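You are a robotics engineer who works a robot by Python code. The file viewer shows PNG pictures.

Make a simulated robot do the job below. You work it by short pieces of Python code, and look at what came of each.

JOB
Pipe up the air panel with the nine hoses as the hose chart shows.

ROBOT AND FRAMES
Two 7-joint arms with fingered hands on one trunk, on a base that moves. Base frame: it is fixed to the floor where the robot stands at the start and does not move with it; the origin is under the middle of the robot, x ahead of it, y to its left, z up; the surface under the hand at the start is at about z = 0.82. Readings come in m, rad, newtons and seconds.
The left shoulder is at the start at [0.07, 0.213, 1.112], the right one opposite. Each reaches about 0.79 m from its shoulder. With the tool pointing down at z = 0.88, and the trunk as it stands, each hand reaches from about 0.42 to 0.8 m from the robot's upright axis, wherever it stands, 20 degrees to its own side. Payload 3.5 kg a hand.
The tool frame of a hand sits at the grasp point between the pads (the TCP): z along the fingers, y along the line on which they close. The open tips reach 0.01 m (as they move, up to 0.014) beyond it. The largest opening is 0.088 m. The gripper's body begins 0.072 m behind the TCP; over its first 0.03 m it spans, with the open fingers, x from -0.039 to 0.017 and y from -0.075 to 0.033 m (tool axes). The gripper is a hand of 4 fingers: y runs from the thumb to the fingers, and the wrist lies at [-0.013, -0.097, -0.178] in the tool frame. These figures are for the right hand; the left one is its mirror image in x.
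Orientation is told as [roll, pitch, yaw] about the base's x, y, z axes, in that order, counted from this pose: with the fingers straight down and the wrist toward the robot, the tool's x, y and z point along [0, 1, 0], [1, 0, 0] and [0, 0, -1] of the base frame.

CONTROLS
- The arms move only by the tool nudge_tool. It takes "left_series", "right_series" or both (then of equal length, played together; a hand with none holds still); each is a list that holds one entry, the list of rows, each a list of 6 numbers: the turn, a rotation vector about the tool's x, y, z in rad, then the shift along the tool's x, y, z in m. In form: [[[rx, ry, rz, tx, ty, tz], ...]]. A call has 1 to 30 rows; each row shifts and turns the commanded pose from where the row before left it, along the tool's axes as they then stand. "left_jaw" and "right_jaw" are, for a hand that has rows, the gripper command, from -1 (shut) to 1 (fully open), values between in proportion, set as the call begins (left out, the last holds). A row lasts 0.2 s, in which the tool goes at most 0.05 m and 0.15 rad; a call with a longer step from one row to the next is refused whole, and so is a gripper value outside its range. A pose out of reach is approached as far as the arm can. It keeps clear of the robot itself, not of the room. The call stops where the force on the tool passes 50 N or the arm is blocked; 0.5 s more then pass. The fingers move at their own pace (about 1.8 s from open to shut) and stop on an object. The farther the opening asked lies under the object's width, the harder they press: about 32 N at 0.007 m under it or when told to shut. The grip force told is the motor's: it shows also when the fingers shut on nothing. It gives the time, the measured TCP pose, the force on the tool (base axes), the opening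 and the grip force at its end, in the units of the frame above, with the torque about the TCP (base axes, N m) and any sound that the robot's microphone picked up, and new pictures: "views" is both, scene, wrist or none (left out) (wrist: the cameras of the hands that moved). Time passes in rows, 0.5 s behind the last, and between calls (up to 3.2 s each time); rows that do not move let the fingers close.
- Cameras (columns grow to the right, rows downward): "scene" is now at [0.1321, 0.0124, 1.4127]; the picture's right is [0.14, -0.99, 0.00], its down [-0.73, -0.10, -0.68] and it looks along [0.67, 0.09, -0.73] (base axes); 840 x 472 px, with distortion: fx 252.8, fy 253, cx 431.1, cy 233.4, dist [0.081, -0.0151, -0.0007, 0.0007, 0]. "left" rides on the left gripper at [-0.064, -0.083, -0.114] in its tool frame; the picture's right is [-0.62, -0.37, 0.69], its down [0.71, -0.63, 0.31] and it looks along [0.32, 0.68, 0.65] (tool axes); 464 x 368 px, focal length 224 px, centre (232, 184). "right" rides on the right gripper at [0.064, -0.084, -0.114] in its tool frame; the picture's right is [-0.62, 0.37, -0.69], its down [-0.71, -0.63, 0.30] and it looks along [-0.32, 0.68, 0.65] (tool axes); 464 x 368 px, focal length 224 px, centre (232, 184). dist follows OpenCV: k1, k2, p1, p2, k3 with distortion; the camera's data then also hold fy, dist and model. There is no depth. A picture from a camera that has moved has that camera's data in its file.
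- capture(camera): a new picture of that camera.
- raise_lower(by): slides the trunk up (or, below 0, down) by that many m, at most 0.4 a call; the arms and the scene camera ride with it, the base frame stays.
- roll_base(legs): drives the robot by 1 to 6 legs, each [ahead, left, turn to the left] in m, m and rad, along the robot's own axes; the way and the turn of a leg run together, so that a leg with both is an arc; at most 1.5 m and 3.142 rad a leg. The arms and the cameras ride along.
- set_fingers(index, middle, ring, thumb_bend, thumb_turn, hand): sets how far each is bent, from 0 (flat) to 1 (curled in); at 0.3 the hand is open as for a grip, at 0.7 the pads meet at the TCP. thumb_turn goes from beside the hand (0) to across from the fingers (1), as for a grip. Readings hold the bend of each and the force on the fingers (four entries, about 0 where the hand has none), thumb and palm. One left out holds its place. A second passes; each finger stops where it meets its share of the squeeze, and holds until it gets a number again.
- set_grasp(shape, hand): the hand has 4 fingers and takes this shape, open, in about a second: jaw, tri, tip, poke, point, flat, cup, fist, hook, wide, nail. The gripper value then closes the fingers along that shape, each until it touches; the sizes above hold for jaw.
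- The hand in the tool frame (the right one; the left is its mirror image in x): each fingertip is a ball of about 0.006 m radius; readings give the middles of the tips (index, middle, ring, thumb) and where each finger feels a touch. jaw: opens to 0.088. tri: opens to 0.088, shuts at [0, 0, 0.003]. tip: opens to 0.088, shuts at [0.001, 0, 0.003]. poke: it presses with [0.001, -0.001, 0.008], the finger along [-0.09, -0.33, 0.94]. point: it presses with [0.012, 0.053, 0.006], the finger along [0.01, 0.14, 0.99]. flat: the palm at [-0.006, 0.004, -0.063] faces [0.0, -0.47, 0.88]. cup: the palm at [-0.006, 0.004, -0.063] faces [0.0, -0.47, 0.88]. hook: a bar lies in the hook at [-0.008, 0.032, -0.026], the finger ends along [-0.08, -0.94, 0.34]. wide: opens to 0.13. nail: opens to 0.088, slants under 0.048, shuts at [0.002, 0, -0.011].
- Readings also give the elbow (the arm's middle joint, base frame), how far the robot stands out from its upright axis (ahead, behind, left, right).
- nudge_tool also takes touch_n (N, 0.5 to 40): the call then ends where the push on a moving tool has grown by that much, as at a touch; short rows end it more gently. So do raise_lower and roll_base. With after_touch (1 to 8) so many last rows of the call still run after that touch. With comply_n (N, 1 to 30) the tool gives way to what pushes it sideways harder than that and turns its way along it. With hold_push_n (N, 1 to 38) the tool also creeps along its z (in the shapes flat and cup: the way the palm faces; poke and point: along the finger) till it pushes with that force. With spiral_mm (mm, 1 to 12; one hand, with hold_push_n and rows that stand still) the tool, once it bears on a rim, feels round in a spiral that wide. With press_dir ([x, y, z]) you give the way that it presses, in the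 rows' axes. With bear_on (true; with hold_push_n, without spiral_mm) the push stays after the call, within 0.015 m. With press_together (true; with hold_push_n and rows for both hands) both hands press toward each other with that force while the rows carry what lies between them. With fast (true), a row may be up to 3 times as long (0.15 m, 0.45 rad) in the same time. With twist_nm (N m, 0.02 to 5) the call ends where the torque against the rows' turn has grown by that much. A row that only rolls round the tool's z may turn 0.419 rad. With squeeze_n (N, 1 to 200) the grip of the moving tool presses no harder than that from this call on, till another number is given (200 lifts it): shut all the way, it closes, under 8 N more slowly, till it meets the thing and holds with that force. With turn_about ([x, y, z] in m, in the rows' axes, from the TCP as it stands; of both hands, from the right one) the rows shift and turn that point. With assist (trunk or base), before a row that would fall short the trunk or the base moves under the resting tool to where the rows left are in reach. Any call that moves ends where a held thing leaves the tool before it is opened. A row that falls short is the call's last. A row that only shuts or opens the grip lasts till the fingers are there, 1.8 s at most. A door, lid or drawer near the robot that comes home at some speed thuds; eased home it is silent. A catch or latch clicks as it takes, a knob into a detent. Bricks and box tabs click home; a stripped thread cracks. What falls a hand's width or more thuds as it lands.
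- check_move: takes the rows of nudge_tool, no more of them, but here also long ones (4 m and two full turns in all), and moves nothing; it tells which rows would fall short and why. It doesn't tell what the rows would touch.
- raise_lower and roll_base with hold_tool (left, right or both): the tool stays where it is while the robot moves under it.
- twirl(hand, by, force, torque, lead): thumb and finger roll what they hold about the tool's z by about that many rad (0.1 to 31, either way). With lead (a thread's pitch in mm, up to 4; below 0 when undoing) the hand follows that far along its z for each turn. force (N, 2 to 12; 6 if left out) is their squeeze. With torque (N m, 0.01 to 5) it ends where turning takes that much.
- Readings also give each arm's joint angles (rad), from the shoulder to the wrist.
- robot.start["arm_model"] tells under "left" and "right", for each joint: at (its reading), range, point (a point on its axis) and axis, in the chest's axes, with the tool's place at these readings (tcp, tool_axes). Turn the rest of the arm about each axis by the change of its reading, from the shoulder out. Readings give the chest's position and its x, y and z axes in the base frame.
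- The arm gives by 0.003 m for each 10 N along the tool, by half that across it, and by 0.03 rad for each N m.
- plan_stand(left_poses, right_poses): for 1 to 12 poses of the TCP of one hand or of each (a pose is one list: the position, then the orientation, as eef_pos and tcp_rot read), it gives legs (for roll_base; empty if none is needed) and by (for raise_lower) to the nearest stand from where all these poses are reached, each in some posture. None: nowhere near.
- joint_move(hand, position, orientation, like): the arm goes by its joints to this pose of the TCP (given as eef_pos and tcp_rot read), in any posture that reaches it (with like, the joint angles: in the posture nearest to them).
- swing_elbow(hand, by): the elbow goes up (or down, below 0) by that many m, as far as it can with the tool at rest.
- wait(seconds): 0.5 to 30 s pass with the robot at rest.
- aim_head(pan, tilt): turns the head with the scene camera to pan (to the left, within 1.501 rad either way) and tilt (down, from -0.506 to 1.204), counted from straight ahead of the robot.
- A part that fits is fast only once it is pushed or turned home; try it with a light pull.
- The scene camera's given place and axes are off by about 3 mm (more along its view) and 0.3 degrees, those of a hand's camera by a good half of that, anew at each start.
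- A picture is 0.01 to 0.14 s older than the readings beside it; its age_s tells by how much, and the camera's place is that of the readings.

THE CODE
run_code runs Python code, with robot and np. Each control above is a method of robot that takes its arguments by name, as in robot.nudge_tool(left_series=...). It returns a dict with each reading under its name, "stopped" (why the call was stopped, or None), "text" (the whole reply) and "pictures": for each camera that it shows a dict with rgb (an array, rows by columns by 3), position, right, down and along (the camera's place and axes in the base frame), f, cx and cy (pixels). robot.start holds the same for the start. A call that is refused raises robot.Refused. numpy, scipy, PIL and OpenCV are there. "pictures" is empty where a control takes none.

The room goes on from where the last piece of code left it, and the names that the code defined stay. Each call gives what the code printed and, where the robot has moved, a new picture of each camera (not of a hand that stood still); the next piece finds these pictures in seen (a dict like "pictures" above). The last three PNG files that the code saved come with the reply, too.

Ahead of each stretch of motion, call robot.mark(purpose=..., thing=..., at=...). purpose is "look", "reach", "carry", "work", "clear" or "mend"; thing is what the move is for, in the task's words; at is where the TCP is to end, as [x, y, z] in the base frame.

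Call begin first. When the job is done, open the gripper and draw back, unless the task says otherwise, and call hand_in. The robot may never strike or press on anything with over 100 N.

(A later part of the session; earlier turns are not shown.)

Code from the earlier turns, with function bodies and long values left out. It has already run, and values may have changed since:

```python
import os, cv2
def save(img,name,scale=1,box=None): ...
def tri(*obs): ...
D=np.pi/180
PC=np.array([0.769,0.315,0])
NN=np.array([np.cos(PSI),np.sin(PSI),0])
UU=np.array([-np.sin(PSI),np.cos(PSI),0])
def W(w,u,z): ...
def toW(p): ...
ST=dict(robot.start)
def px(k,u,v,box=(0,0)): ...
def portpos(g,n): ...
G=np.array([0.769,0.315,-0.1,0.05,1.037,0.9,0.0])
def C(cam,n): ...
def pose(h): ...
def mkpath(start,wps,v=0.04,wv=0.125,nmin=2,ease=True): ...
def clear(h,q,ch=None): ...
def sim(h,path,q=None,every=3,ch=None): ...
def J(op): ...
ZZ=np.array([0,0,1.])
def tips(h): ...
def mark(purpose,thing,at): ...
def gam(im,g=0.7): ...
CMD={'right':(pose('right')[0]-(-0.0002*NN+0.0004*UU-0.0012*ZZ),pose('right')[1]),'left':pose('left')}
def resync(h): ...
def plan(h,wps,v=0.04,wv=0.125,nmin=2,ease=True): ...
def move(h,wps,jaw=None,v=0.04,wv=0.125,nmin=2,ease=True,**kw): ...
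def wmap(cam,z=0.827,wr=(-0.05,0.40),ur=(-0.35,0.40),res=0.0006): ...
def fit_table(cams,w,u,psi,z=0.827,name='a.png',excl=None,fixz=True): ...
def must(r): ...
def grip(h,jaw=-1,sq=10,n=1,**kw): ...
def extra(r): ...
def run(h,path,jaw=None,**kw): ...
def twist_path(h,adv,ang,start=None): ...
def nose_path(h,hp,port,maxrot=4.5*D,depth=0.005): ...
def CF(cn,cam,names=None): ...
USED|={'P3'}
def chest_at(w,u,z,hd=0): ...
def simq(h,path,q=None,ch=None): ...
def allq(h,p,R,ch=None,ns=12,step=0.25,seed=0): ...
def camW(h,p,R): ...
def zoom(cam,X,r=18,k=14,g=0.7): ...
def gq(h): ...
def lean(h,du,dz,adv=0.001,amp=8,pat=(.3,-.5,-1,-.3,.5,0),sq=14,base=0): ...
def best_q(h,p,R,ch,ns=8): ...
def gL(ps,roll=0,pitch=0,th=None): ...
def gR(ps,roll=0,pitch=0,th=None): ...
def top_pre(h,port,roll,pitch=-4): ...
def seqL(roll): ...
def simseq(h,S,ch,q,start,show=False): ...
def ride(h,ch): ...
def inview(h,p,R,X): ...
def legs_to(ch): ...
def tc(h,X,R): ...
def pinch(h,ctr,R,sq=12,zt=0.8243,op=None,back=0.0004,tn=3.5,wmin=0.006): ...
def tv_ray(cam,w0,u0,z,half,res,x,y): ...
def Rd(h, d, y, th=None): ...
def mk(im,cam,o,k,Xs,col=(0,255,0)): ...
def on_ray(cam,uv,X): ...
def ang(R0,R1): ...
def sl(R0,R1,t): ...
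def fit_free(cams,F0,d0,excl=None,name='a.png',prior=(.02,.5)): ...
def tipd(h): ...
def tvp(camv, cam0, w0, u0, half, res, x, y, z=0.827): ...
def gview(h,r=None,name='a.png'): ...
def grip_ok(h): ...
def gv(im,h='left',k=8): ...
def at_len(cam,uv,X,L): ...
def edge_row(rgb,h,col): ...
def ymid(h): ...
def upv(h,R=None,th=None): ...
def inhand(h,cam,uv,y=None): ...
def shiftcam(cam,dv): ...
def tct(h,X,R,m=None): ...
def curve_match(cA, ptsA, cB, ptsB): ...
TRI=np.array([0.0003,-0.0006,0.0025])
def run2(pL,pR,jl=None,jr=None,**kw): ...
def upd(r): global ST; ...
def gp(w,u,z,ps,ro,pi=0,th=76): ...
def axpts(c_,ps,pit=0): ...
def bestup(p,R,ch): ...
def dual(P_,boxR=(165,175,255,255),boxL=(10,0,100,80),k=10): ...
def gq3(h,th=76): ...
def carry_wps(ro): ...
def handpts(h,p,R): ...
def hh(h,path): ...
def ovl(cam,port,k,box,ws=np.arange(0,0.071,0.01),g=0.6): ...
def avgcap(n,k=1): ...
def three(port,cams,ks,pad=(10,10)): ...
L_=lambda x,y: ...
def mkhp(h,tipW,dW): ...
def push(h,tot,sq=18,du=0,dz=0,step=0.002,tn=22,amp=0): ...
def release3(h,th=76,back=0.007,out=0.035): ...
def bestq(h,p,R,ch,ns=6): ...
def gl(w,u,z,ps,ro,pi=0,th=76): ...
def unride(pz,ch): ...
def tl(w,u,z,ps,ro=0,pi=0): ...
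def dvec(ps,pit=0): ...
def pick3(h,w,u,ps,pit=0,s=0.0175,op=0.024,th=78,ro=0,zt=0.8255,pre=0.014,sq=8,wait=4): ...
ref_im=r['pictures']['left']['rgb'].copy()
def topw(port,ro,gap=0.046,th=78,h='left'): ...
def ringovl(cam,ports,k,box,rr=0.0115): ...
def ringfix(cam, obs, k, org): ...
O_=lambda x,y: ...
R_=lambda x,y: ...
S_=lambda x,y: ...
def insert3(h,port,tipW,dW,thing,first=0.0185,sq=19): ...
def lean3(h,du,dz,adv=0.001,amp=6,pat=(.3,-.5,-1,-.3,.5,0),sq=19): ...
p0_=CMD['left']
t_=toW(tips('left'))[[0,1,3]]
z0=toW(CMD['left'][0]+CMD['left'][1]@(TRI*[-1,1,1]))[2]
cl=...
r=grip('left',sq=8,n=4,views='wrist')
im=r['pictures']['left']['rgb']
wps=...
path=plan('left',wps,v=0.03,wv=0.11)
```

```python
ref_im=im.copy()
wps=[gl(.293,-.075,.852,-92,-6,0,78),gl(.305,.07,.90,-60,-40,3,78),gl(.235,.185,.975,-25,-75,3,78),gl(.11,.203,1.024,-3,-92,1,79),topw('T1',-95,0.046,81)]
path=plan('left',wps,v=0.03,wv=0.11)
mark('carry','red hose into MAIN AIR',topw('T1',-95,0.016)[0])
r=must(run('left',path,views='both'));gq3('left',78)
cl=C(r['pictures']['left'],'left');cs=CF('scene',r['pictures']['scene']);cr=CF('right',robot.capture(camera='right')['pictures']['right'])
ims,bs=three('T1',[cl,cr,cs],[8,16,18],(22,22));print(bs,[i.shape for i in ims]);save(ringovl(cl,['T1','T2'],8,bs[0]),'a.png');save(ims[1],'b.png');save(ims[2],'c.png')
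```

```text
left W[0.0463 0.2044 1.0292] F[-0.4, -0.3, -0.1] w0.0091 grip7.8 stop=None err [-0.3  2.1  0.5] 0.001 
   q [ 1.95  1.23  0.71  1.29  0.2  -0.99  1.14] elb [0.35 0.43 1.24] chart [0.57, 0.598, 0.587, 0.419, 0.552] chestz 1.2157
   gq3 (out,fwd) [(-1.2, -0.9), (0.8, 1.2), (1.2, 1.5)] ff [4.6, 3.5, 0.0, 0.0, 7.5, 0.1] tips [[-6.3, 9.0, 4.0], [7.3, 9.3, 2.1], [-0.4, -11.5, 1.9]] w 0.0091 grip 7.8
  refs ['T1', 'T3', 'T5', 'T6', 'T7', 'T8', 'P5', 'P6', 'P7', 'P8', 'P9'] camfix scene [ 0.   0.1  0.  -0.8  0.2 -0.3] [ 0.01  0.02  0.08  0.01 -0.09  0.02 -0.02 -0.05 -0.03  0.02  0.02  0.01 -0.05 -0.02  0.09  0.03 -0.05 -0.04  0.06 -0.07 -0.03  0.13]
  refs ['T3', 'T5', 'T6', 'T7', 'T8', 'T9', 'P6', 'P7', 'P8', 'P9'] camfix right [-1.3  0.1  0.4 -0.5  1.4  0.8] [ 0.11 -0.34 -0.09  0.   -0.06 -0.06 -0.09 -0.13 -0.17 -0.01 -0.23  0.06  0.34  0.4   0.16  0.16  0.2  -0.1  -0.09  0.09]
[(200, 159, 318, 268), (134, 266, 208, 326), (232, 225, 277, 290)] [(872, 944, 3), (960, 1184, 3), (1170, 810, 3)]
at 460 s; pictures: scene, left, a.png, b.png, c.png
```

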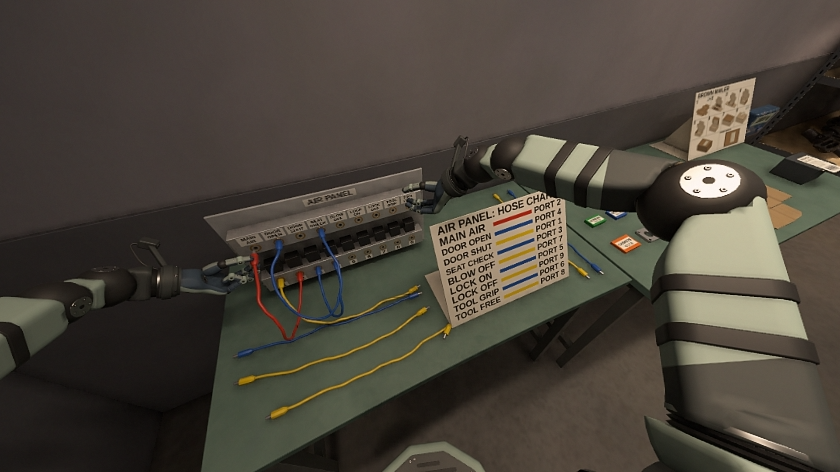

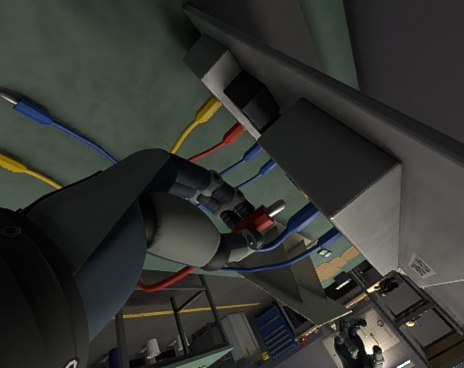

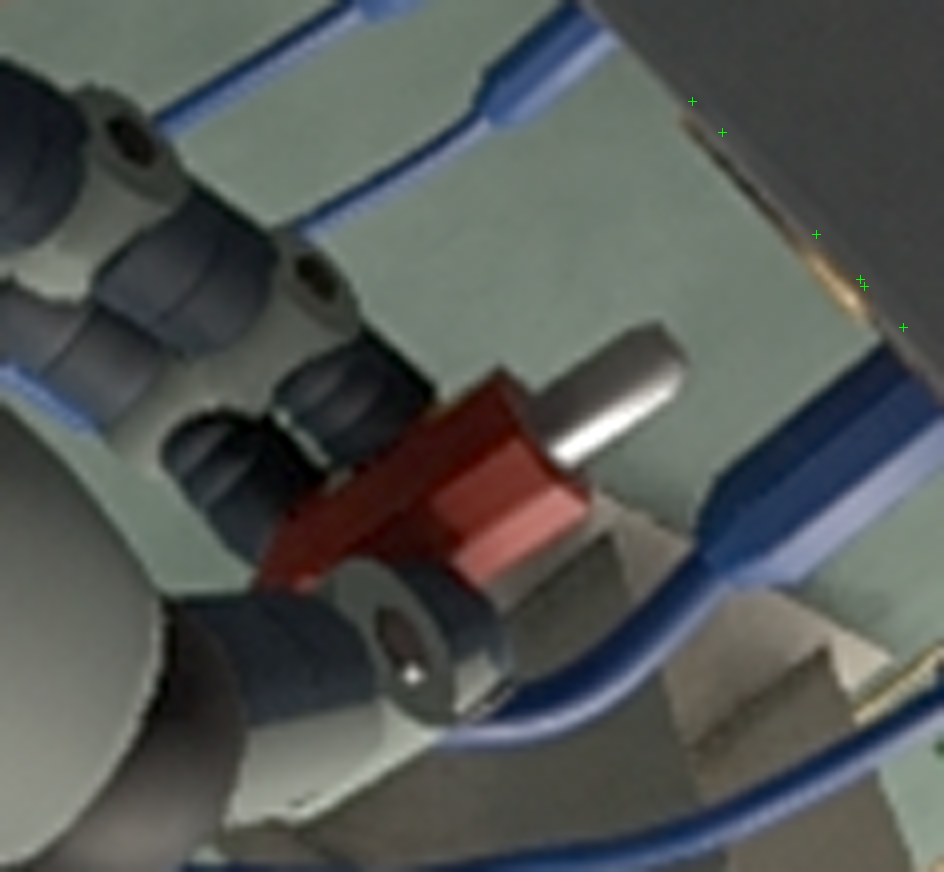

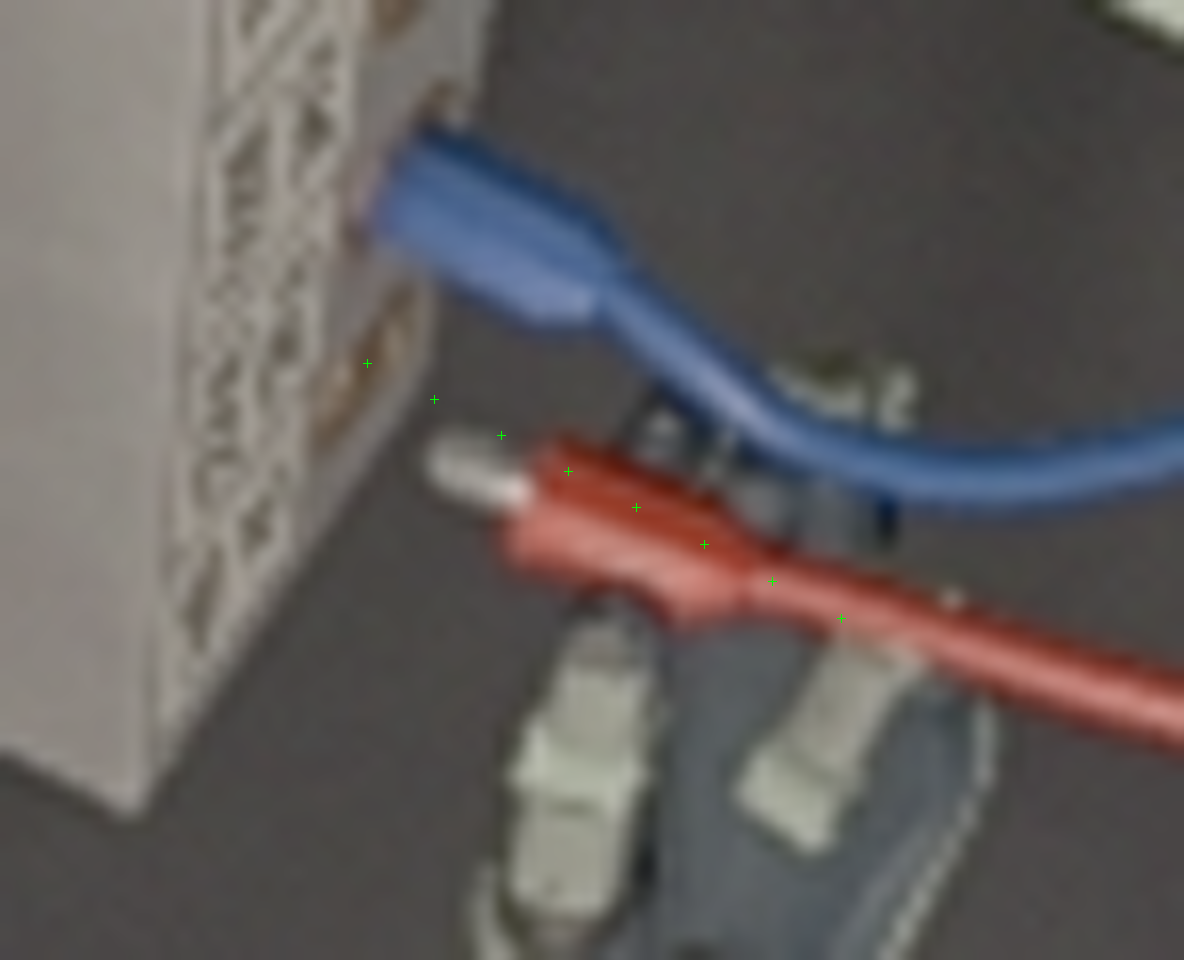

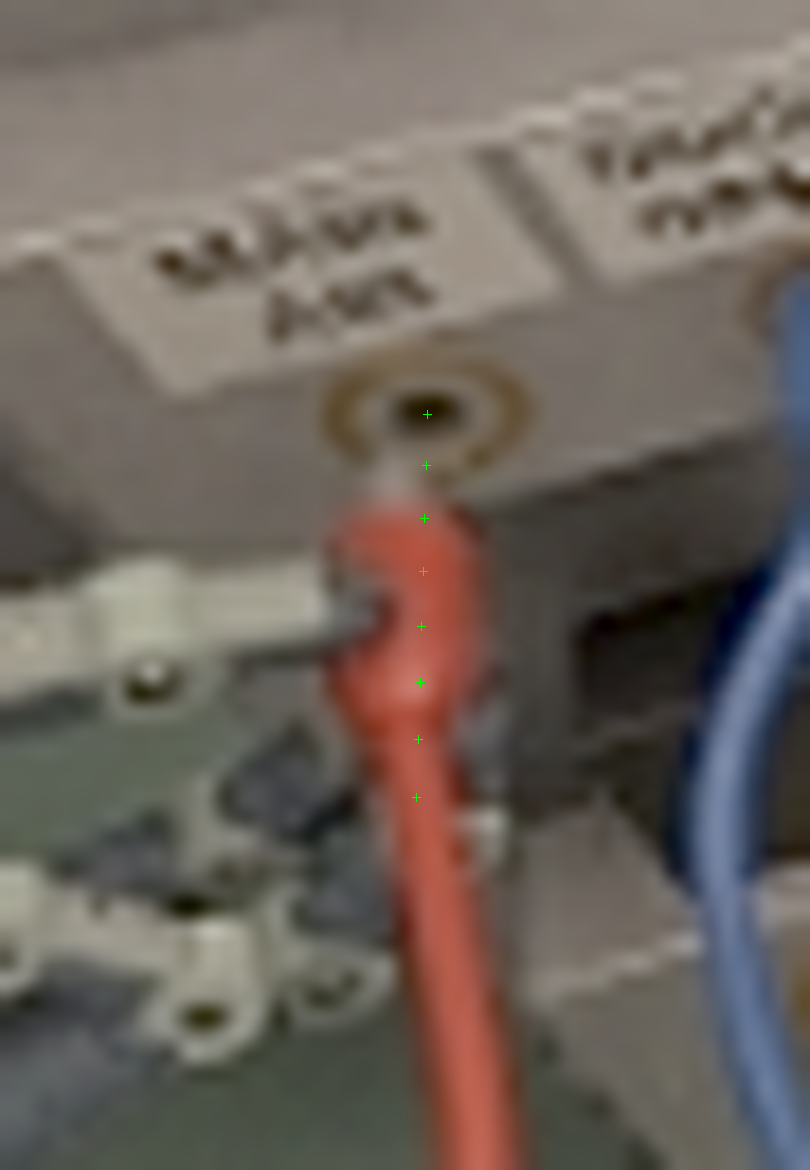

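```python
cl2=ringfix(cl,{'T1':((682,120),(865,315))},8,bs[0][:2])
cr2=ringfix(cr,{'T1':((410,295),(315,450))},16,bs[1][:2])
O_=lambda x,y:(cl2,*px(8,x,y,bs[0][:2]));R_=lambda x,y:(cr2,*px(16,x,y,bs[1][:2]));S_=lambda x,y:(cs,*px(18,x,y,bs[2][:2]))
for n,o in (('tip',[O_(675,345),R_(425,452),S_(400,455)]),('tip2',[O_(675,345),R_(425,452)]),('front',[O_(545,440),R_(533,492),S_(405,550)]),('rear',[R_(750,575),S_(408,722)])):
    X,e=tri(*o);print(n,toW(X),e)
print(toW(tips('left')))
Xf,_=tri(O_(545,440),R_(533,492),S_(405,550));F,M=fit_free([cr2,cs],Xf,NN,name='a.png',prior=(.003,.3))
```

```text
shift W [-1.6  1.1 -2.1] [-0. -0.]
shift W [-0.1 -0.5 -1.1] [ 0. -0.]
tip [0.0124 0.2013 1.0326] [0.0009, 0.0002, 0.0008]
tip2 [0.0125 0.2023 1.0324] [0.0003, 0.0003]
front [0.0269 0.2012 1.0306] [0.0004, 0.0003, 0.0003]
rear [0.0565 0.2011 1.0278] [0.0005, 0.0005]
[[0.0393 0.2007 1.0206]
 [0.0531 0.2004 1.0201]
 [0.0758 0.257  1.0275]
 [0.0458 0.2036 1.0408]]
  F [0.0266 0.2017 1.031 ] d [-0.9902 -0.0202  0.1382] roll 19 cost 49.9
  F [0.0269 0.2015 1.0309] d [-0.9892 -0.0268  0.1438] roll 18 cost 50.0
  F [0.0267 0.2017 1.0309] d [-0.9906 -0.016   0.1359] roll 18 cost 49.8
at 460 s; pictures: a.png
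```

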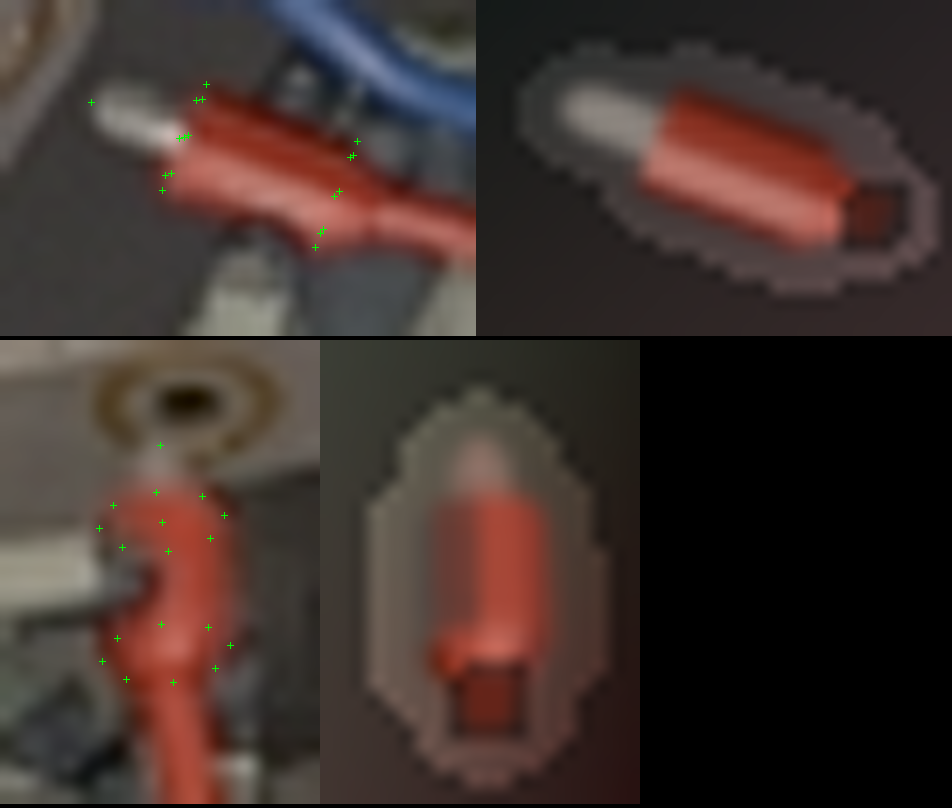

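```python
def pushb(h,tot,sq=18,bias=0.003,step=0.0025,amp=4,du=0,dz=0):
    adv=list(np.arange(step,tot,step))+[tot]*3;n=len(adv);yb=-CMD[h][1][:,1];yb=yb-(yb@NN)*NN
    path=twist_path(h,adv,[amp*np.sin(i*np.pi/2.25)*(i<n-1) for i in range(n)])
    path=[(p+yb*bias*np.clip((adv[i]-0.005)/(0.75*tot-0.005),0,1)+(du*UU+dz*ZZ)*min(1,(i+1)/2),R) for i,(p,R) in enumerate(path)]
    r=run(h,path,jaw=-1,squeeze_n=sq);extra(r);print('F w,u,z',toW(PC+np.array(ST[h+'_contact_force'])));gq3(h,78);return r
def insert3(h,port,tipW,dW,thing,sq=18,maxrot=3,over=0.009,bias=0.003):
    hp=mkhp(h,tipW,dW);print('T',np.round(hp['T'],4),'d',np.round(hp['d'],3))
    r=run(h,nose_path(h,hp,port,maxrot=maxrot*D,depth=0.005),touch_n=4);gq3(h,78)
    p,R=pose(h);tw=toW(p+R@hp['T']);print('tip now',tw)
    if r['stopped'] or np.linalg.norm(ST[h+'_contact_force'])>3: return hp,False
    mark('work',thing,p+0.012*NN);e=toW(portpos(G,port))-tw
    r=pushb(h,0.014+tw[0]+over-max(0,(CMD[h][0]-p)@NN)*0.5,sq=sq,bias=bias,du=0.5*e[1],dz=0.5*e[2]);ok='snap' in r['text'];p,R=pose(h);print('tip now',toW(p+R@hp['T']))
    return hp,ok
hp,ok=insert3('left','T1',(0.0125,0.2016,1.0326),(-0.993,0.0,0.11),'red hose into MAIN AIR',maxrot=6.5);print(ok)
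cr=C(robot.capture(camera='right')['pictures']['right'],'right');save(ovl(cr,'T1',16,bs[1]),'a.png')
```

```text
T [-0.033  -0.0026  0.0084] d [-0.982 -0.093  0.164]
left W[0.0301 0.2033 1.0277] F[0.0, -1.0, -0.4] w0.0064 grip8.1 stop=None err [-0.   1.3 -0.9] 0.006 
   q [ 1.87  1.14  0.76  1.14  0.2  -1.11  1.25] elb [0.33 0.4  1.24] chart [0.57, 0.593, 0.589, 0.423, 0.558] chestz 1.2157
   gq3 (out,fwd) [(-1.2, 1.0), (-0.4, 0.9), (0.1, 0.4)] ff [4.6, 3.4, 0.0, 0.0, 7.5, 0.1] tips [[-6.3, 9.0, 4.0], [8.1, 9.9, 3.4], [0.2, -11.9, 3.4]] w 0.0064 grip 8.1
tip now [-0.0039  0.2005  1.0272]
left W[0.0164 0.2034 1.0287] F[-14.8, 2.7, -4.2] w0.0067 grip17.8 stop=None err [ 5.4  1.1 -3.3] 0.016 
   q [ 1.78  1.07  0.82  1.    0.16 -1.18  1.29] elb [0.32 0.39 1.23] chart [0.573, 0.591, 0.591, 0.426, 0.563] chestz 1.217
   >> heard: snap
   extra: ['heard: snap']
F w,u,z [15.0034  1.1084 -4.2   ]
   gq3 (out,fwd) [(-0.3, -0.2), (-0.2, -0.4), (-0.3, 0.0)] ff [11.3, 9.8, 0.1, 0.0, 17.1, 0.0] tips [[-8.0, 8.9, 3.1], [7.4, 10.9, 3.4], [1.3, -9.0, 2.1]] w 0.0067 grip 17.8
tip now [-0.0175  0.2004  1.0278]
True
at 464 s; pictures: scene, left, a.png
```

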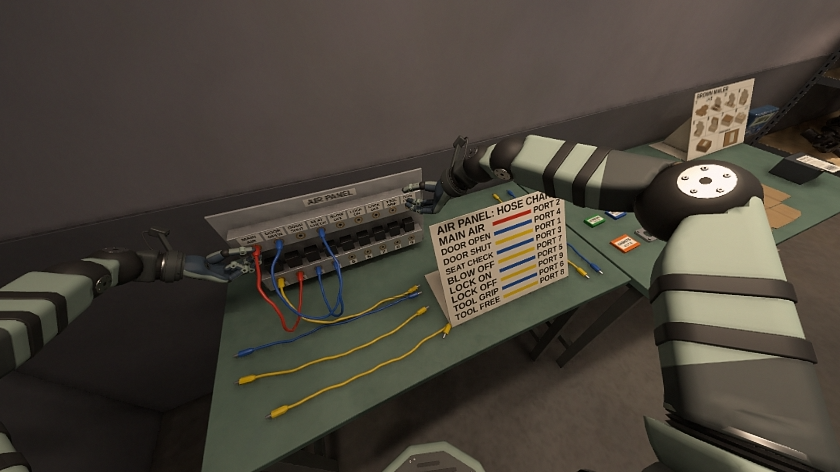

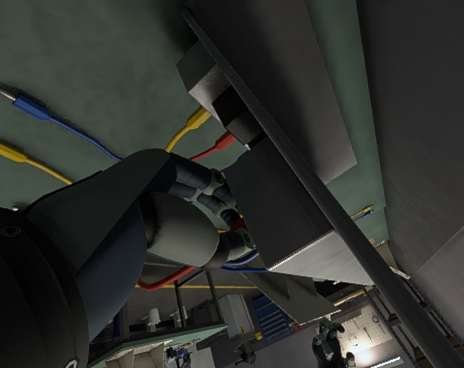

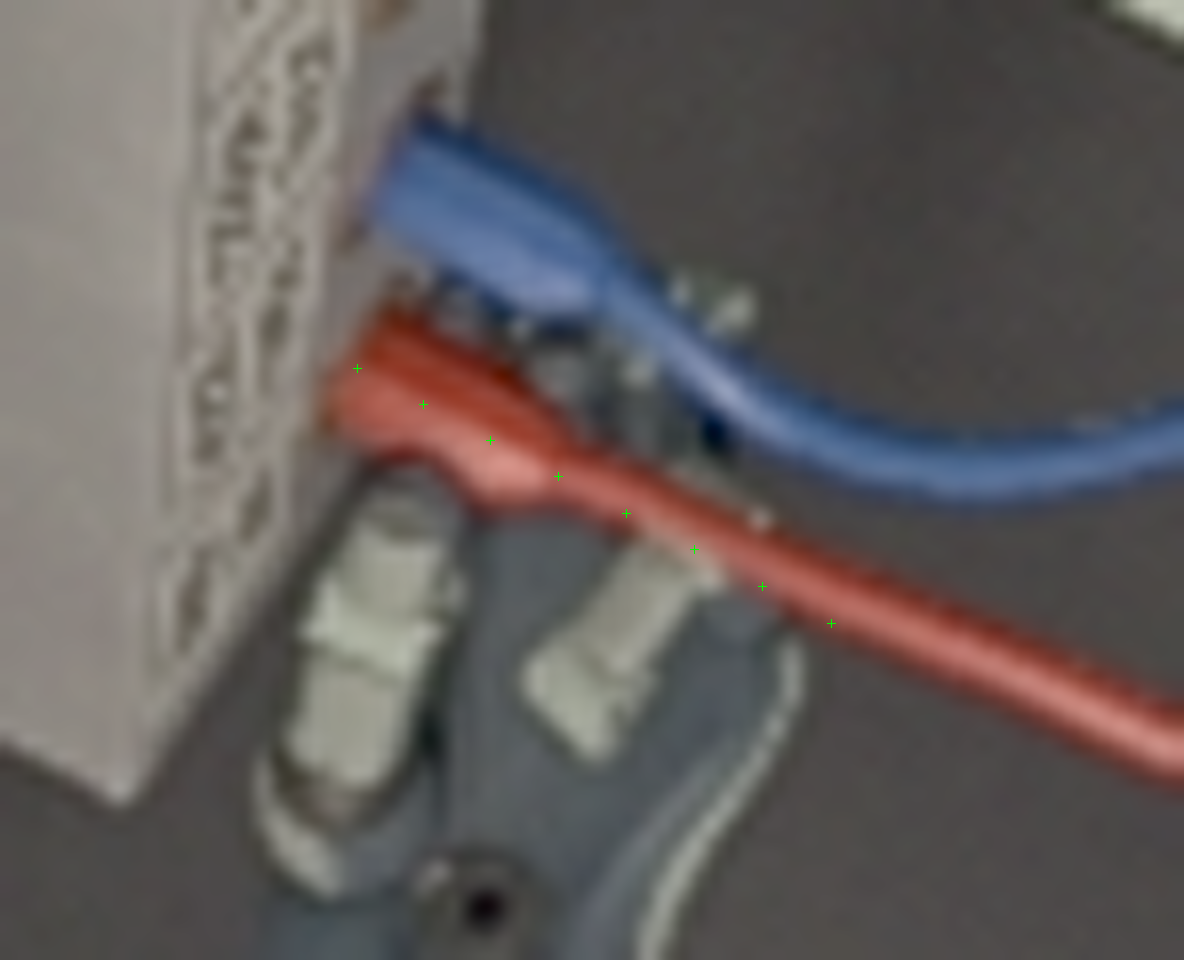

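```python
path=release3('left',78,out=0.035);mark('clear','red hose in MAIN AIR',path[-1][0])
r=must(run('left',path,jaw=J(0.026)));resync('left');USED.add('T1')
mark('reach','yellow hose for DOOR SHUT, its free plug',tl(.149,-.15,.828,-80)[0])
path=plan('left',[gl(.06,.225,1.085,-8,-75,0,72),gl(.10,.06,1.10,-35,-40,0,60),tl(.13,-.085,1.02,-65,-10)],v=0.045,wv=0.14);print(simq('left',path),hh('left',path))
r=must(run('left',path))
r=upd(robot.set_grasp(shape='tip',hand='left'));resync('left')
path=plan('left',[tl(.135,-.125,.93,-76,-5),tl(.133,-.145,.868,-80,-3)],v=0.03);print(simq('left',path),clear('left',simq('left',path)[0]))
r=must(run('left',path,jaw=J(0.022),views='both'))
cl=C(r['pictures']['left'],'left');save(wmap(cl,wr=(0.09,0.22),ur=(-0.21,-0.06),res=0.00016),'a.png')
```

```text
left W[0.0285 0.2386 1.0311] F[0.9, -0.2, 0.5] w0.0235 grip0.1 stop=None err [-1.5  0.4 -0.4] 0.004 
   q [ 1.86  1.15  0.74  1.03  0.18 -1.22  1.23] elb [0.33 0.41 1.24] chart [0.57, 0.619, 0.62, 0.455, 0.592] chestz 1.2163
(array([2.2894, 0.1692, 0.5725, 2.0184, 0.5616, 0.4934, 1.1721]), 0.28, 0.237, 0.0) [0.418, 0.405, 0.393, 0.376, 0.343, 0.301, 0.258, 0.221, 0.194, 0.171, 0.147, 0.126, 0.117, 0.113]
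left W[ 0.1292 -0.0825  1.0205] F[0.8, 0.5, 0.2] w0.0248 grip0.1 stop=None err [-0.7 -0.  -1.2] 0.008 
   q [2.26 0.2  0.62 2.02 0.62 0.51 1.16] elb [0.31 0.17 1.39] chart [0.496, 0.282, 0.238, 0.126, 0.149] chestz 1.2185
(array([1.7917, 0.0134, 0.4351, 1.6452, 0.1576, 0.7343, 0.7159]), 0.41, 0.172, 0.0) [np.float64(0.364), np.float64(0.204), np.float64(0.172), np.float64(0.118), np.float64(0.074)]
left W[ 0.1328 -0.1438  0.8699] F[0.6, 0.0, -0.4] w0.0231 grip0.1 stop=None err [ 0.3 -1.1  0.1] 0.004 
   q [1.8  0.01 0.44 1.66 0.16 0.75 0.72] elb [0.27 0.1  1.26] chart [0.365, 0.205, 0.173, 0.116, 0.075] chestz 1.2185
at 472 s; pictures: scene, left, a.png
```

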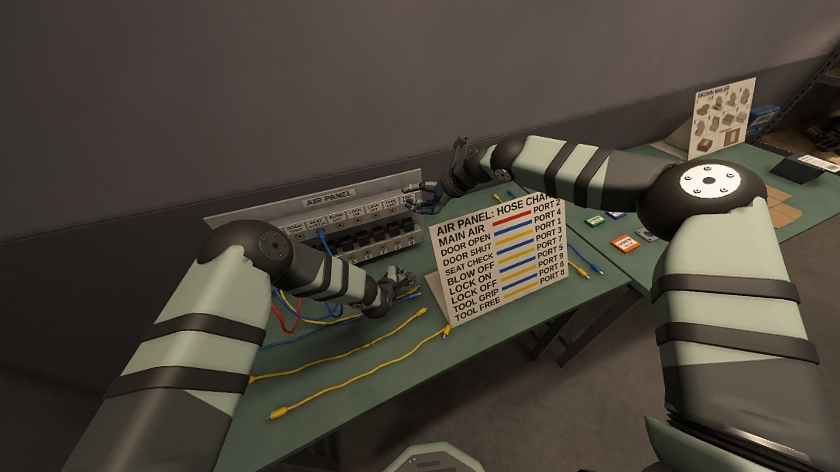

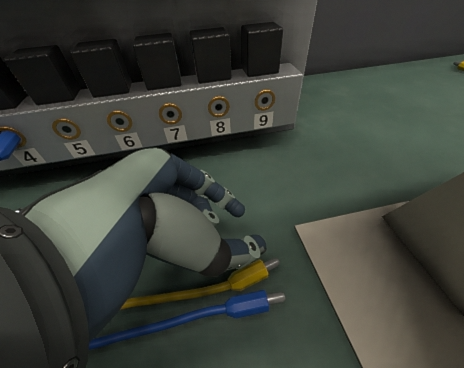

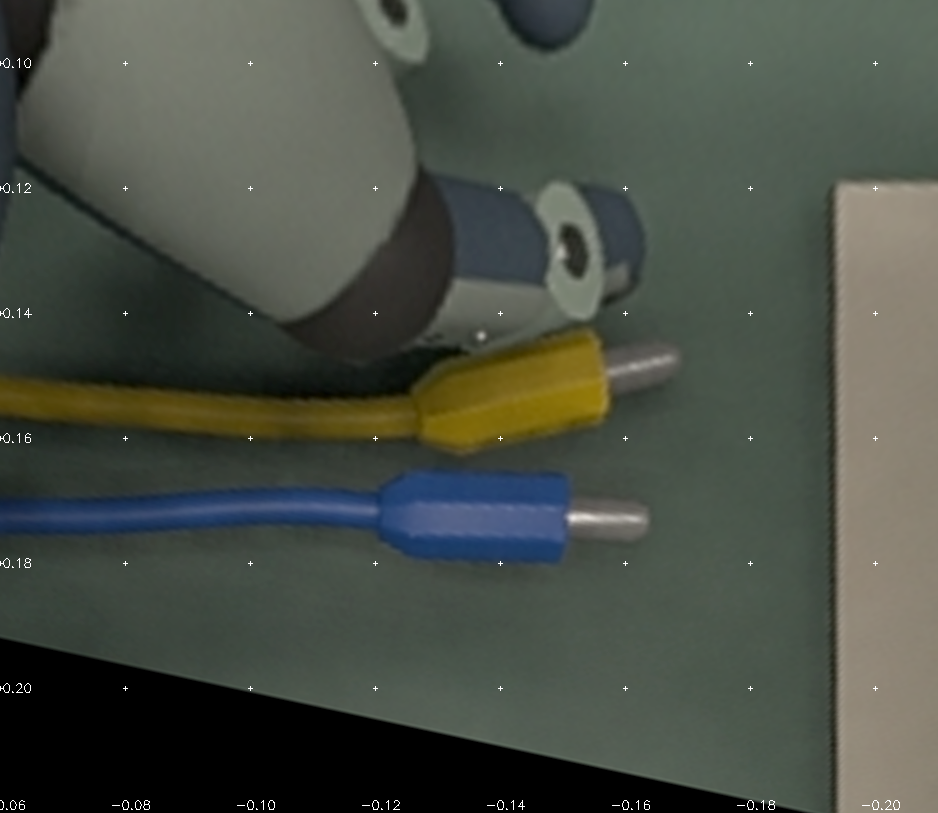

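```python
r=must(move('left',[tl(.1490,-.1525,.8425,-80,-1)],v=0.012));print(toW(tips('left'))[[0,3]])
path=plan('left',[tl(.1420,-.1485,.8285,-80,-1),tl(.1405,-.1475,.8245,-80,-1)],v=0.004,ease=False);path.append((path[-1][0]+0.0004*ZZ,path[-1][1]))
r=run('left',path,touch_n=3.5,after_touch=1);t_=toW(tips('left'))[[0,3]];print(t_)
if t_[:,2].mean()<0.8302:
    r=grip('left',sq=8,n=4,views='wrist');grip_ok('left')
cl=C(robot.capture(camera='left')['pictures']['left'],'left');save(wmap(cl,wr=(0.09,0.21),ur=(-0.20,-0.07),res=0.00016),'b.png')
```

```text
left W[ 0.1492 -0.1486  0.8442] F[-0.2, 0.0, 0.5] w0.0232 grip0.0 stop=None err [ 0.6  1.5 -0.2] 0.004 
   q [ 1.71 -0.03  0.44  1.63  0.18  0.84  0.72] elb [0.27 0.09 1.23] chart [0.344, 0.196, 0.168, 0.111, 0.07] chestz 1.2185
[[ 0.1331 -0.1482  0.8413]
 [ 0.1656 -0.1535  0.8429]]
left W[ 0.1432 -0.146   0.8337] F[-0.3, 0.2, 0.1] w0.0236 grip0.2 stop=None err [ 3.1 -0.8  6.9] 0.007 
   q [ 1.68 -0.04  0.41  1.58  0.15  0.82  0.71] elb [0.27 0.09 1.22] chart [0.339, 0.195, 0.167, 0.119, 0.069] chestz 1.2185
[[ 0.127  -0.1456  0.8309]
 [ 0.1597 -0.1503  0.8332]]
at 476 s; pictures: scene, left, b.png
```

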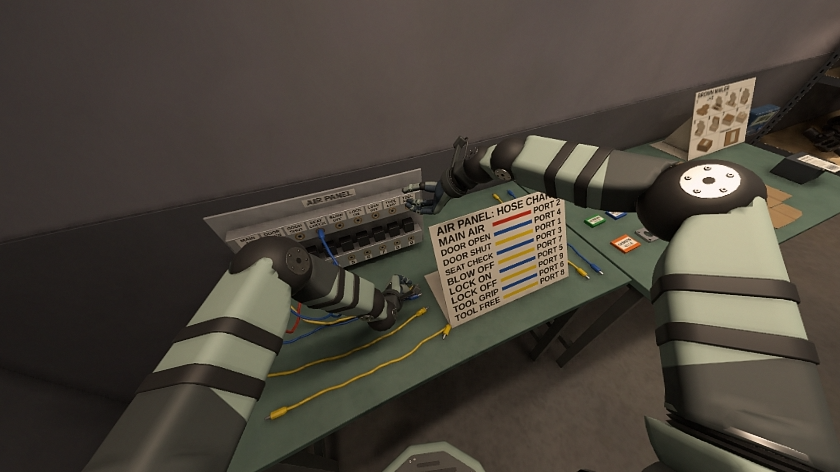

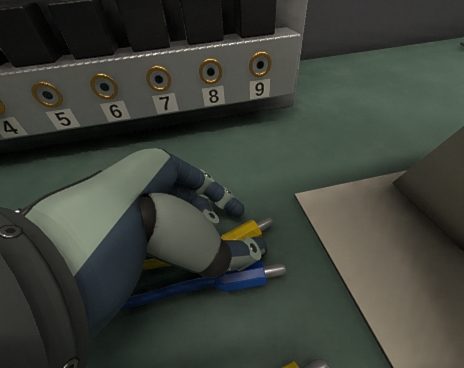

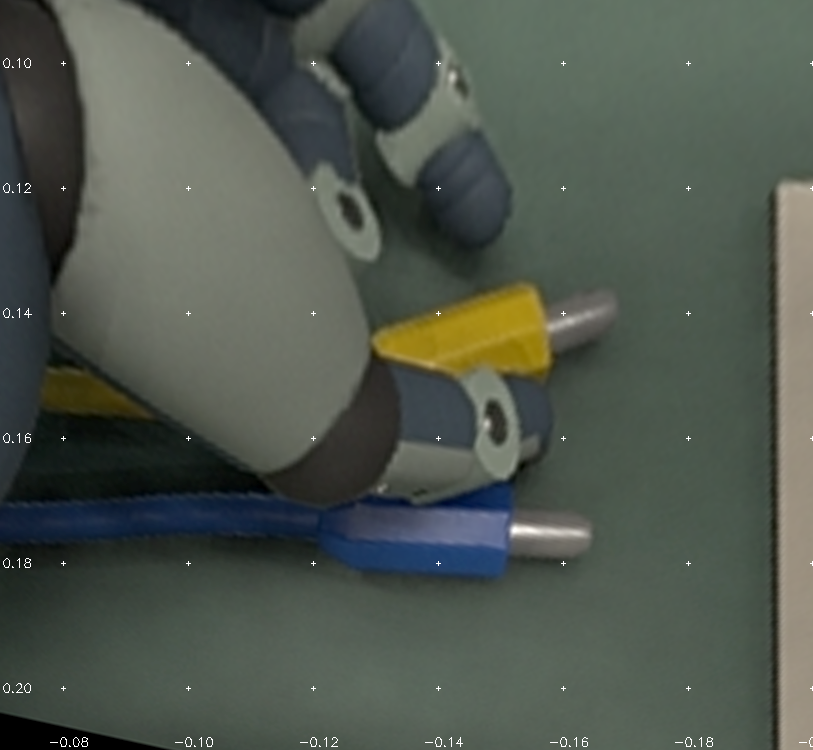

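```python
resync('left');path=plan('left',[tl(.1385,-.1465,.8305,-78,0),tl(.1378,-.1463,.8245,-78,0)],v=0.004,ease=False);path.append((path[-1][0]+0.0004*ZZ,path[-1][1]))
r=run('left',path,touch_n=3.5,after_touch=1);t_=toW(tips('left'))[[0,3]];print(t_)
if t_[:,2].mean()<0.8302:
    r=grip('left',sq=8,n=4,views='wrist');grip_ok('left')
cl=C(robot.capture(camera='left')['pictures']['left'],'left');save(wmap(cl,wr=(0.09,0.21),ur=(-0.20,-0.07),res=0.00016),'b.png')
```

```text
left W[ 0.1365 -0.1457  0.83  ] F[-0.1, -0.3, 0.6] w0.0236 grip0.1 stop=stopped in row 4 (left hand): the force on the tool changed by as much as was asked; the commanded pose now lies on the row's line, as far along as the tool got err [-1.  -1.7  3.2] 0.005 
   q [ 1.66 -0.03  0.44  1.56  0.2   0.84  0.73] elb [0.28 0.09 1.22] chart [0.337, 0.191, 0.165, 0.122, 0.068] chestz 1.2185
[[ 0.1203 -0.1447  0.8274]
 [ 0.1528 -0.1505  0.8293]]
left W[ 0.1365 -0.1457  0.8301] F[-0.5, 0.1, 1.1] w0.0119 grip3.5 stop=None 
   q [ 1.66 -0.03  0.44  1.56  0.2   0.84  0.73] elb [0.28 0.09 1.22] chart [0.337, 0.191, 0.165, 0.122, 0.068] chestz 1.2185
   tips [-0.0012, 0.0126, 0.0033] [0.0004, -0.0118, 0.002] ff [2.5, 0.0, 0.0, 0.0, 3.0, 0.0] touch [[-0.0009, 0.0084, 0.0032], None, None, [0.0006, -0.0082, 0.0028]] t 478.6
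   gq (out,fwd mm) index (0.1, -0.3) thumb (0.7, 0.4) span 16.7 width 0.0119
   tipd [-1.6 24.4  1.3] 24.5 ff [2.5, 0.0, 0.0, 0.0, 3.0, 0.0] w0 0.0129
at 479 s; pictures: scene, left, b.png
```

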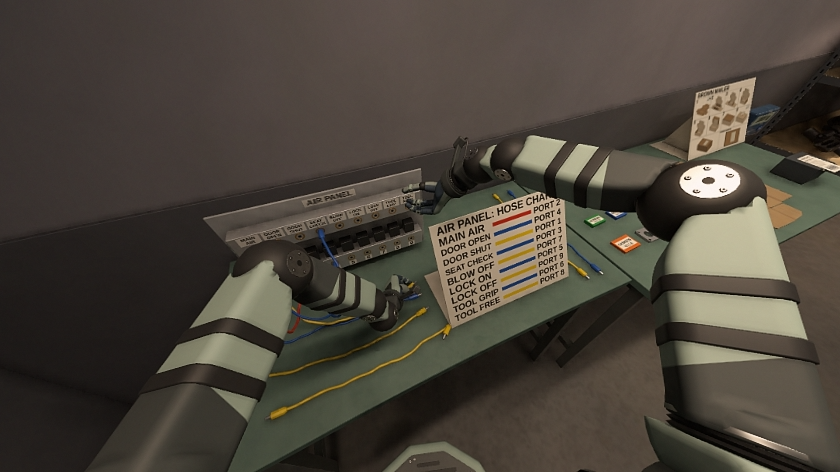

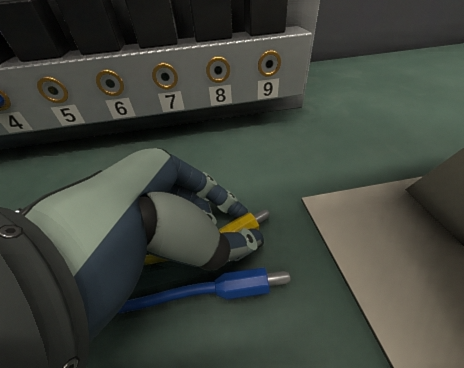

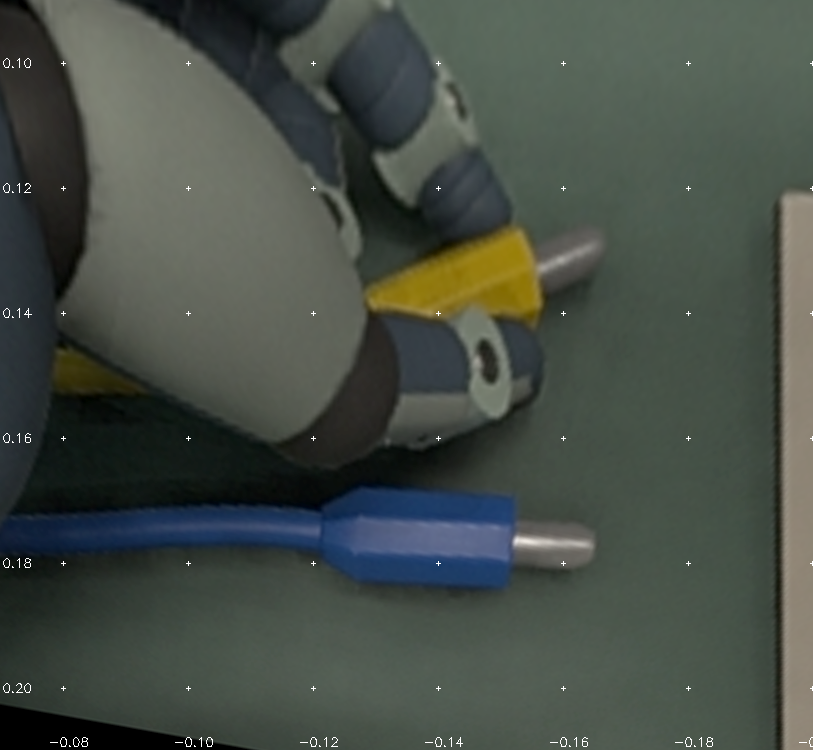

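```python
wps=[tl(.139,-.138,.852,-80,-1),tl(.205,-.105,.868,-98,-1),tl(.276,-.060,.848,-110,0),tl(.282,-.058,.8305,-110,0)]
path=plan('left',wps,v=0.022,wv=0.11);print(simq('left',path))
mark('carry','yellow hose for DOOR SHUT (out from behind the chart, to grip it with three fingers)',path[-1][0])
r=must(run('left',path,views='wrist'));gq('left')
if ST['left_width']>0.008:
    mark('reach','yellow hose for DOOR SHUT, its free plug (three-finger grip)',gl(.28,-.046,.828,-100,0)[0])
    p0_=CMD['left'];path=[p0_,p0_]+mkpath(p0_,[tl(.282,-.056,.839,-109),gl(.28,-.046,.850,-100,0,0,78)],v=0.012,wv=0.13);print(simq('left',path))
    r=must(run('left',path,jaw=J(0.024)))
    r=upd(robot.set_grasp(shape='tri',hand='left'))
cl=C(robot.capture(camera='left')['pictures']['left'],'left')
save(wmap(cl,wr=(0.21,0.35),ur=(-0.13,0.03),res=0.0002),'b.png')
```

```text
(array([ 1.6165, -0.013 , -0.165 ,  1.9463, -1.1987,  0.7925, -0.4021]), 0.27, 0.169, 0.0)
left W[ 0.2809 -0.055   0.8325] F[0.0, 0.0, 1.0] w0.0120 grip4.0 stop=None err [0.4 1.2 0.1] 0.001 
   q [ 1.61  0.01 -0.15  1.96 -1.2   0.78 -0.44] elb [0.27 0.12 1.2 ] chart [0.352, 0.35, 0.312, 0.143, 0.229] chestz 1.2189
   gq (out,fwd mm) index (0.8, 0.2) thumb (-0.4, -1.4) span 15.3 width 0.012
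(array([ 1.9964, -0.3179,  0.3854,  2.1721,  0.5547,  0.7985,  0.8683]), 0.08, 0.265, 0.0)
left W[ 0.2791 -0.0447  0.8535] F[-0.7, 0.5, 0.2] w0.0261 grip0.0 stop=None err [-0.1  0.6  1.1] 0.007 
   q [ 1.98 -0.27  0.42  2.18  0.61  0.8   0.86] elb [0.33 0.03 1.31] chart [0.36, 0.274, 0.267, 0.152, 0.186] chestz 1.2185
at 485 s; pictures: scene, left, b.png
```

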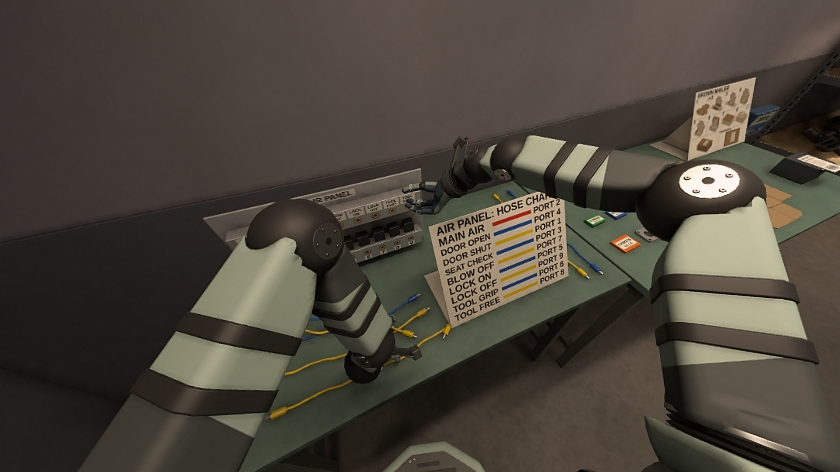

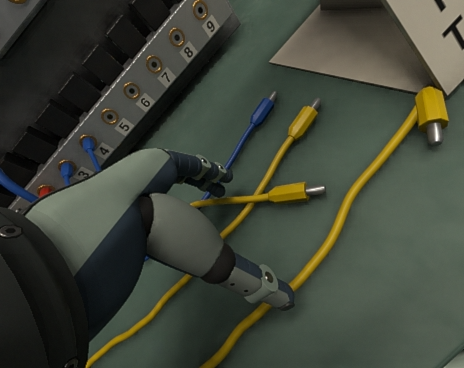

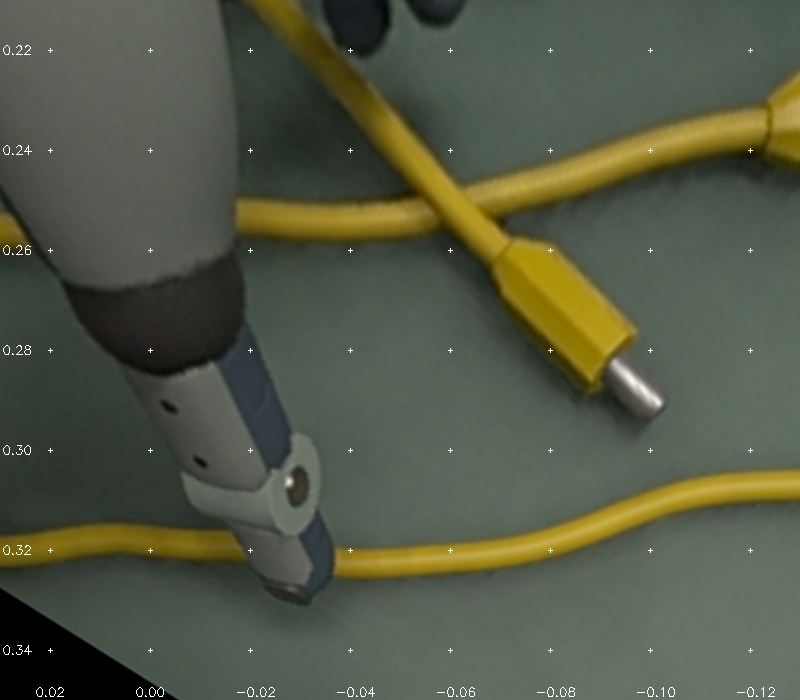

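```python
ctr,ps=fit_table([cl],0.274,-0.084,-135*D,name='a.png')
cr=CF('right',robot.capture(camera='right')['pictures']['right']);cs=CF('scene',robot.capture(camera='scene')['pictures']['scene'])
d0=dvec(-135,-5);F,M=fit_free([cl,cs],W(0.274,-0.084,0.828)+0.012*d0,d0,name='b.png',prior=(.004,.3))
path=plan('left',[gl(.271,-.081,.843,-134,0,-5,78),gl(.271,-.081,.828,-134,0,-5,78)]);q=sim('left',path,every=2)
wps=[gl(.275,-.075,.852,-128,-5,0,78),gl(.305,.04,.89,-85,-20,3,78),gl(.24,.10,.975,-35,-25,3,78),gl(.11,.10,1.03,-5,-20,1,78),topw('T3',-20)]
q=sim('left',mkpath(path[-1],wps+[topw('T3',-20,0.016)],v=0.03,wv=0.11),q,every=3)
```

```text
plug centre W [ 0.2744 -0.0837  0.8275] psi -132.6 roll 25 pitch -4.9 cost 36.3
  refs ['T5', 'T6', 'T7', 'T8', 'T9', 'P7', 'P8', 'P9'] camfix right [-0.6 -0.1  0.4 -1.3 -1.2 -0.2] [ 0.04 -0.09  0.08 -0.07 -0.06  0.07  0.01 -0.09 -0.08 -0.11 -0.06  0.1   0.11  0.01 -0.13  0.24]
  refs ['T6', 'T7', 'T8', 'P6', 'P7', 'P8', 'P9'] camfix scene [ 0.   0.1 -0.  -0.6  0.4 -0.5] [-0.03  0.07 -0.15  0.03  0.06 -0.03  0.09  0.01  0.02 -0.05 -0.    0.01  0.03  0.  ]
  F [ 0.2767 -0.0938  0.8172] d [ 0.6579 -0.7441 -0.1163] roll 29 cost 44.5
  F [ 0.2811 -0.0929  0.8241] d [ 0.6802 -0.7297 -0.0699] roll 26 cost 41.6
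  F [ 0.2809 -0.093   0.8236] d [ 0.6807 -0.7294 -0.0681] roll 26 cost 41.7
1 [ 2.01 -0.24  0.36  2.13  0.35  0.79  0.49] e0.000 m0.16 elb [0.32 0.04 1.31] chart [0.368, 0.264, 0.252, 0.135, 0.18]
3 [ 2.01 -0.22  0.27  2.07  0.05  0.73  0.08] e0.000 m0.18 elb [0.32 0.05 1.32] chart [0.373, 0.258, 0.24, 0.121, 0.18]
5 [ 1.99 -0.21  0.18  2.02 -0.18  0.65 -0.22] e0.000 m0.19 elb [0.31 0.05 1.31] chart [0.369, 0.257, 0.234, 0.118, 0.185]
6 [ 1.95 -0.22  0.17  1.99 -0.18  0.66 -0.23] e0.000 m0.18 elb [0.31 0.05 1.3 ] chart [0.359, 0.253, 0.231, 0.119, 0.18]
2 [ 2.08 -0.15  0.22  2.09 -0.09  0.55  0.04] e0.000 m0.25 elb [0.31 0.07 1.33] chart [0.397, 0.271, 0.246, 0.132, 0.189]
5 [ 2.15 -0.07  0.21  2.27  0.02  0.58  0.34] e0.000 m0.25 elb [0.31 0.09 1.36] chart [0.426, 0.311, 0.295, 0.187, 0.218]
8 [2.23 0.   0.15 2.39 0.08 0.54 0.61] e0.000 m0.12 elb [0.31 0.12 1.38] chart [0.456, 0.346, 0.335, 0.239, 0.244]
11 [2.35 0.02 0.11 2.47 0.14 0.48 0.94] e0.000 m0.04 elb [0.33 0.13 1.4 ] chart [0.489, 0.369, 0.359, 0.27, 0.26]
14 [2.5  0.04 0.06 2.46 0.18 0.27 1.22] e0.000 m0.05 elb [0.36 0.15 1.44] chart [0.529, 0.384, 0.367, 0.293, 0.272]
17 [ 2.61  0.01  0.06  2.33  0.23 -0.03  1.51] e0.000 m0.18 elb [0.38 0.14 1.46] chart [0.545, 0.378, 0.35, 0.3, 0.272]
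20 [ 2.56 -0.05  0.04  1.98  0.33 -0.42  1.71] e0.000 m0.36 elb [0.38 0.13 1.45] chart [0.532, 0.346, 0.316, 0.293, 0.278]
23 [ 2.33 -0.05 -0.02  1.52  0.39 -0.7   1.75] e0.000 m0.35 elb [0.33 0.11 1.4 ] chart [0.477, 0.315, 0.305, 0.295, 0.311]
25 [ 2.23 -0.05 -0.07  1.32  0.38 -0.79  1.71] e0.000 m0.35 elb [0.32 0.11 1.38] chart [0.452, 0.312, 0.31, 0.305, 0.329]
at 485 s; pictures: a.png, b.png
```

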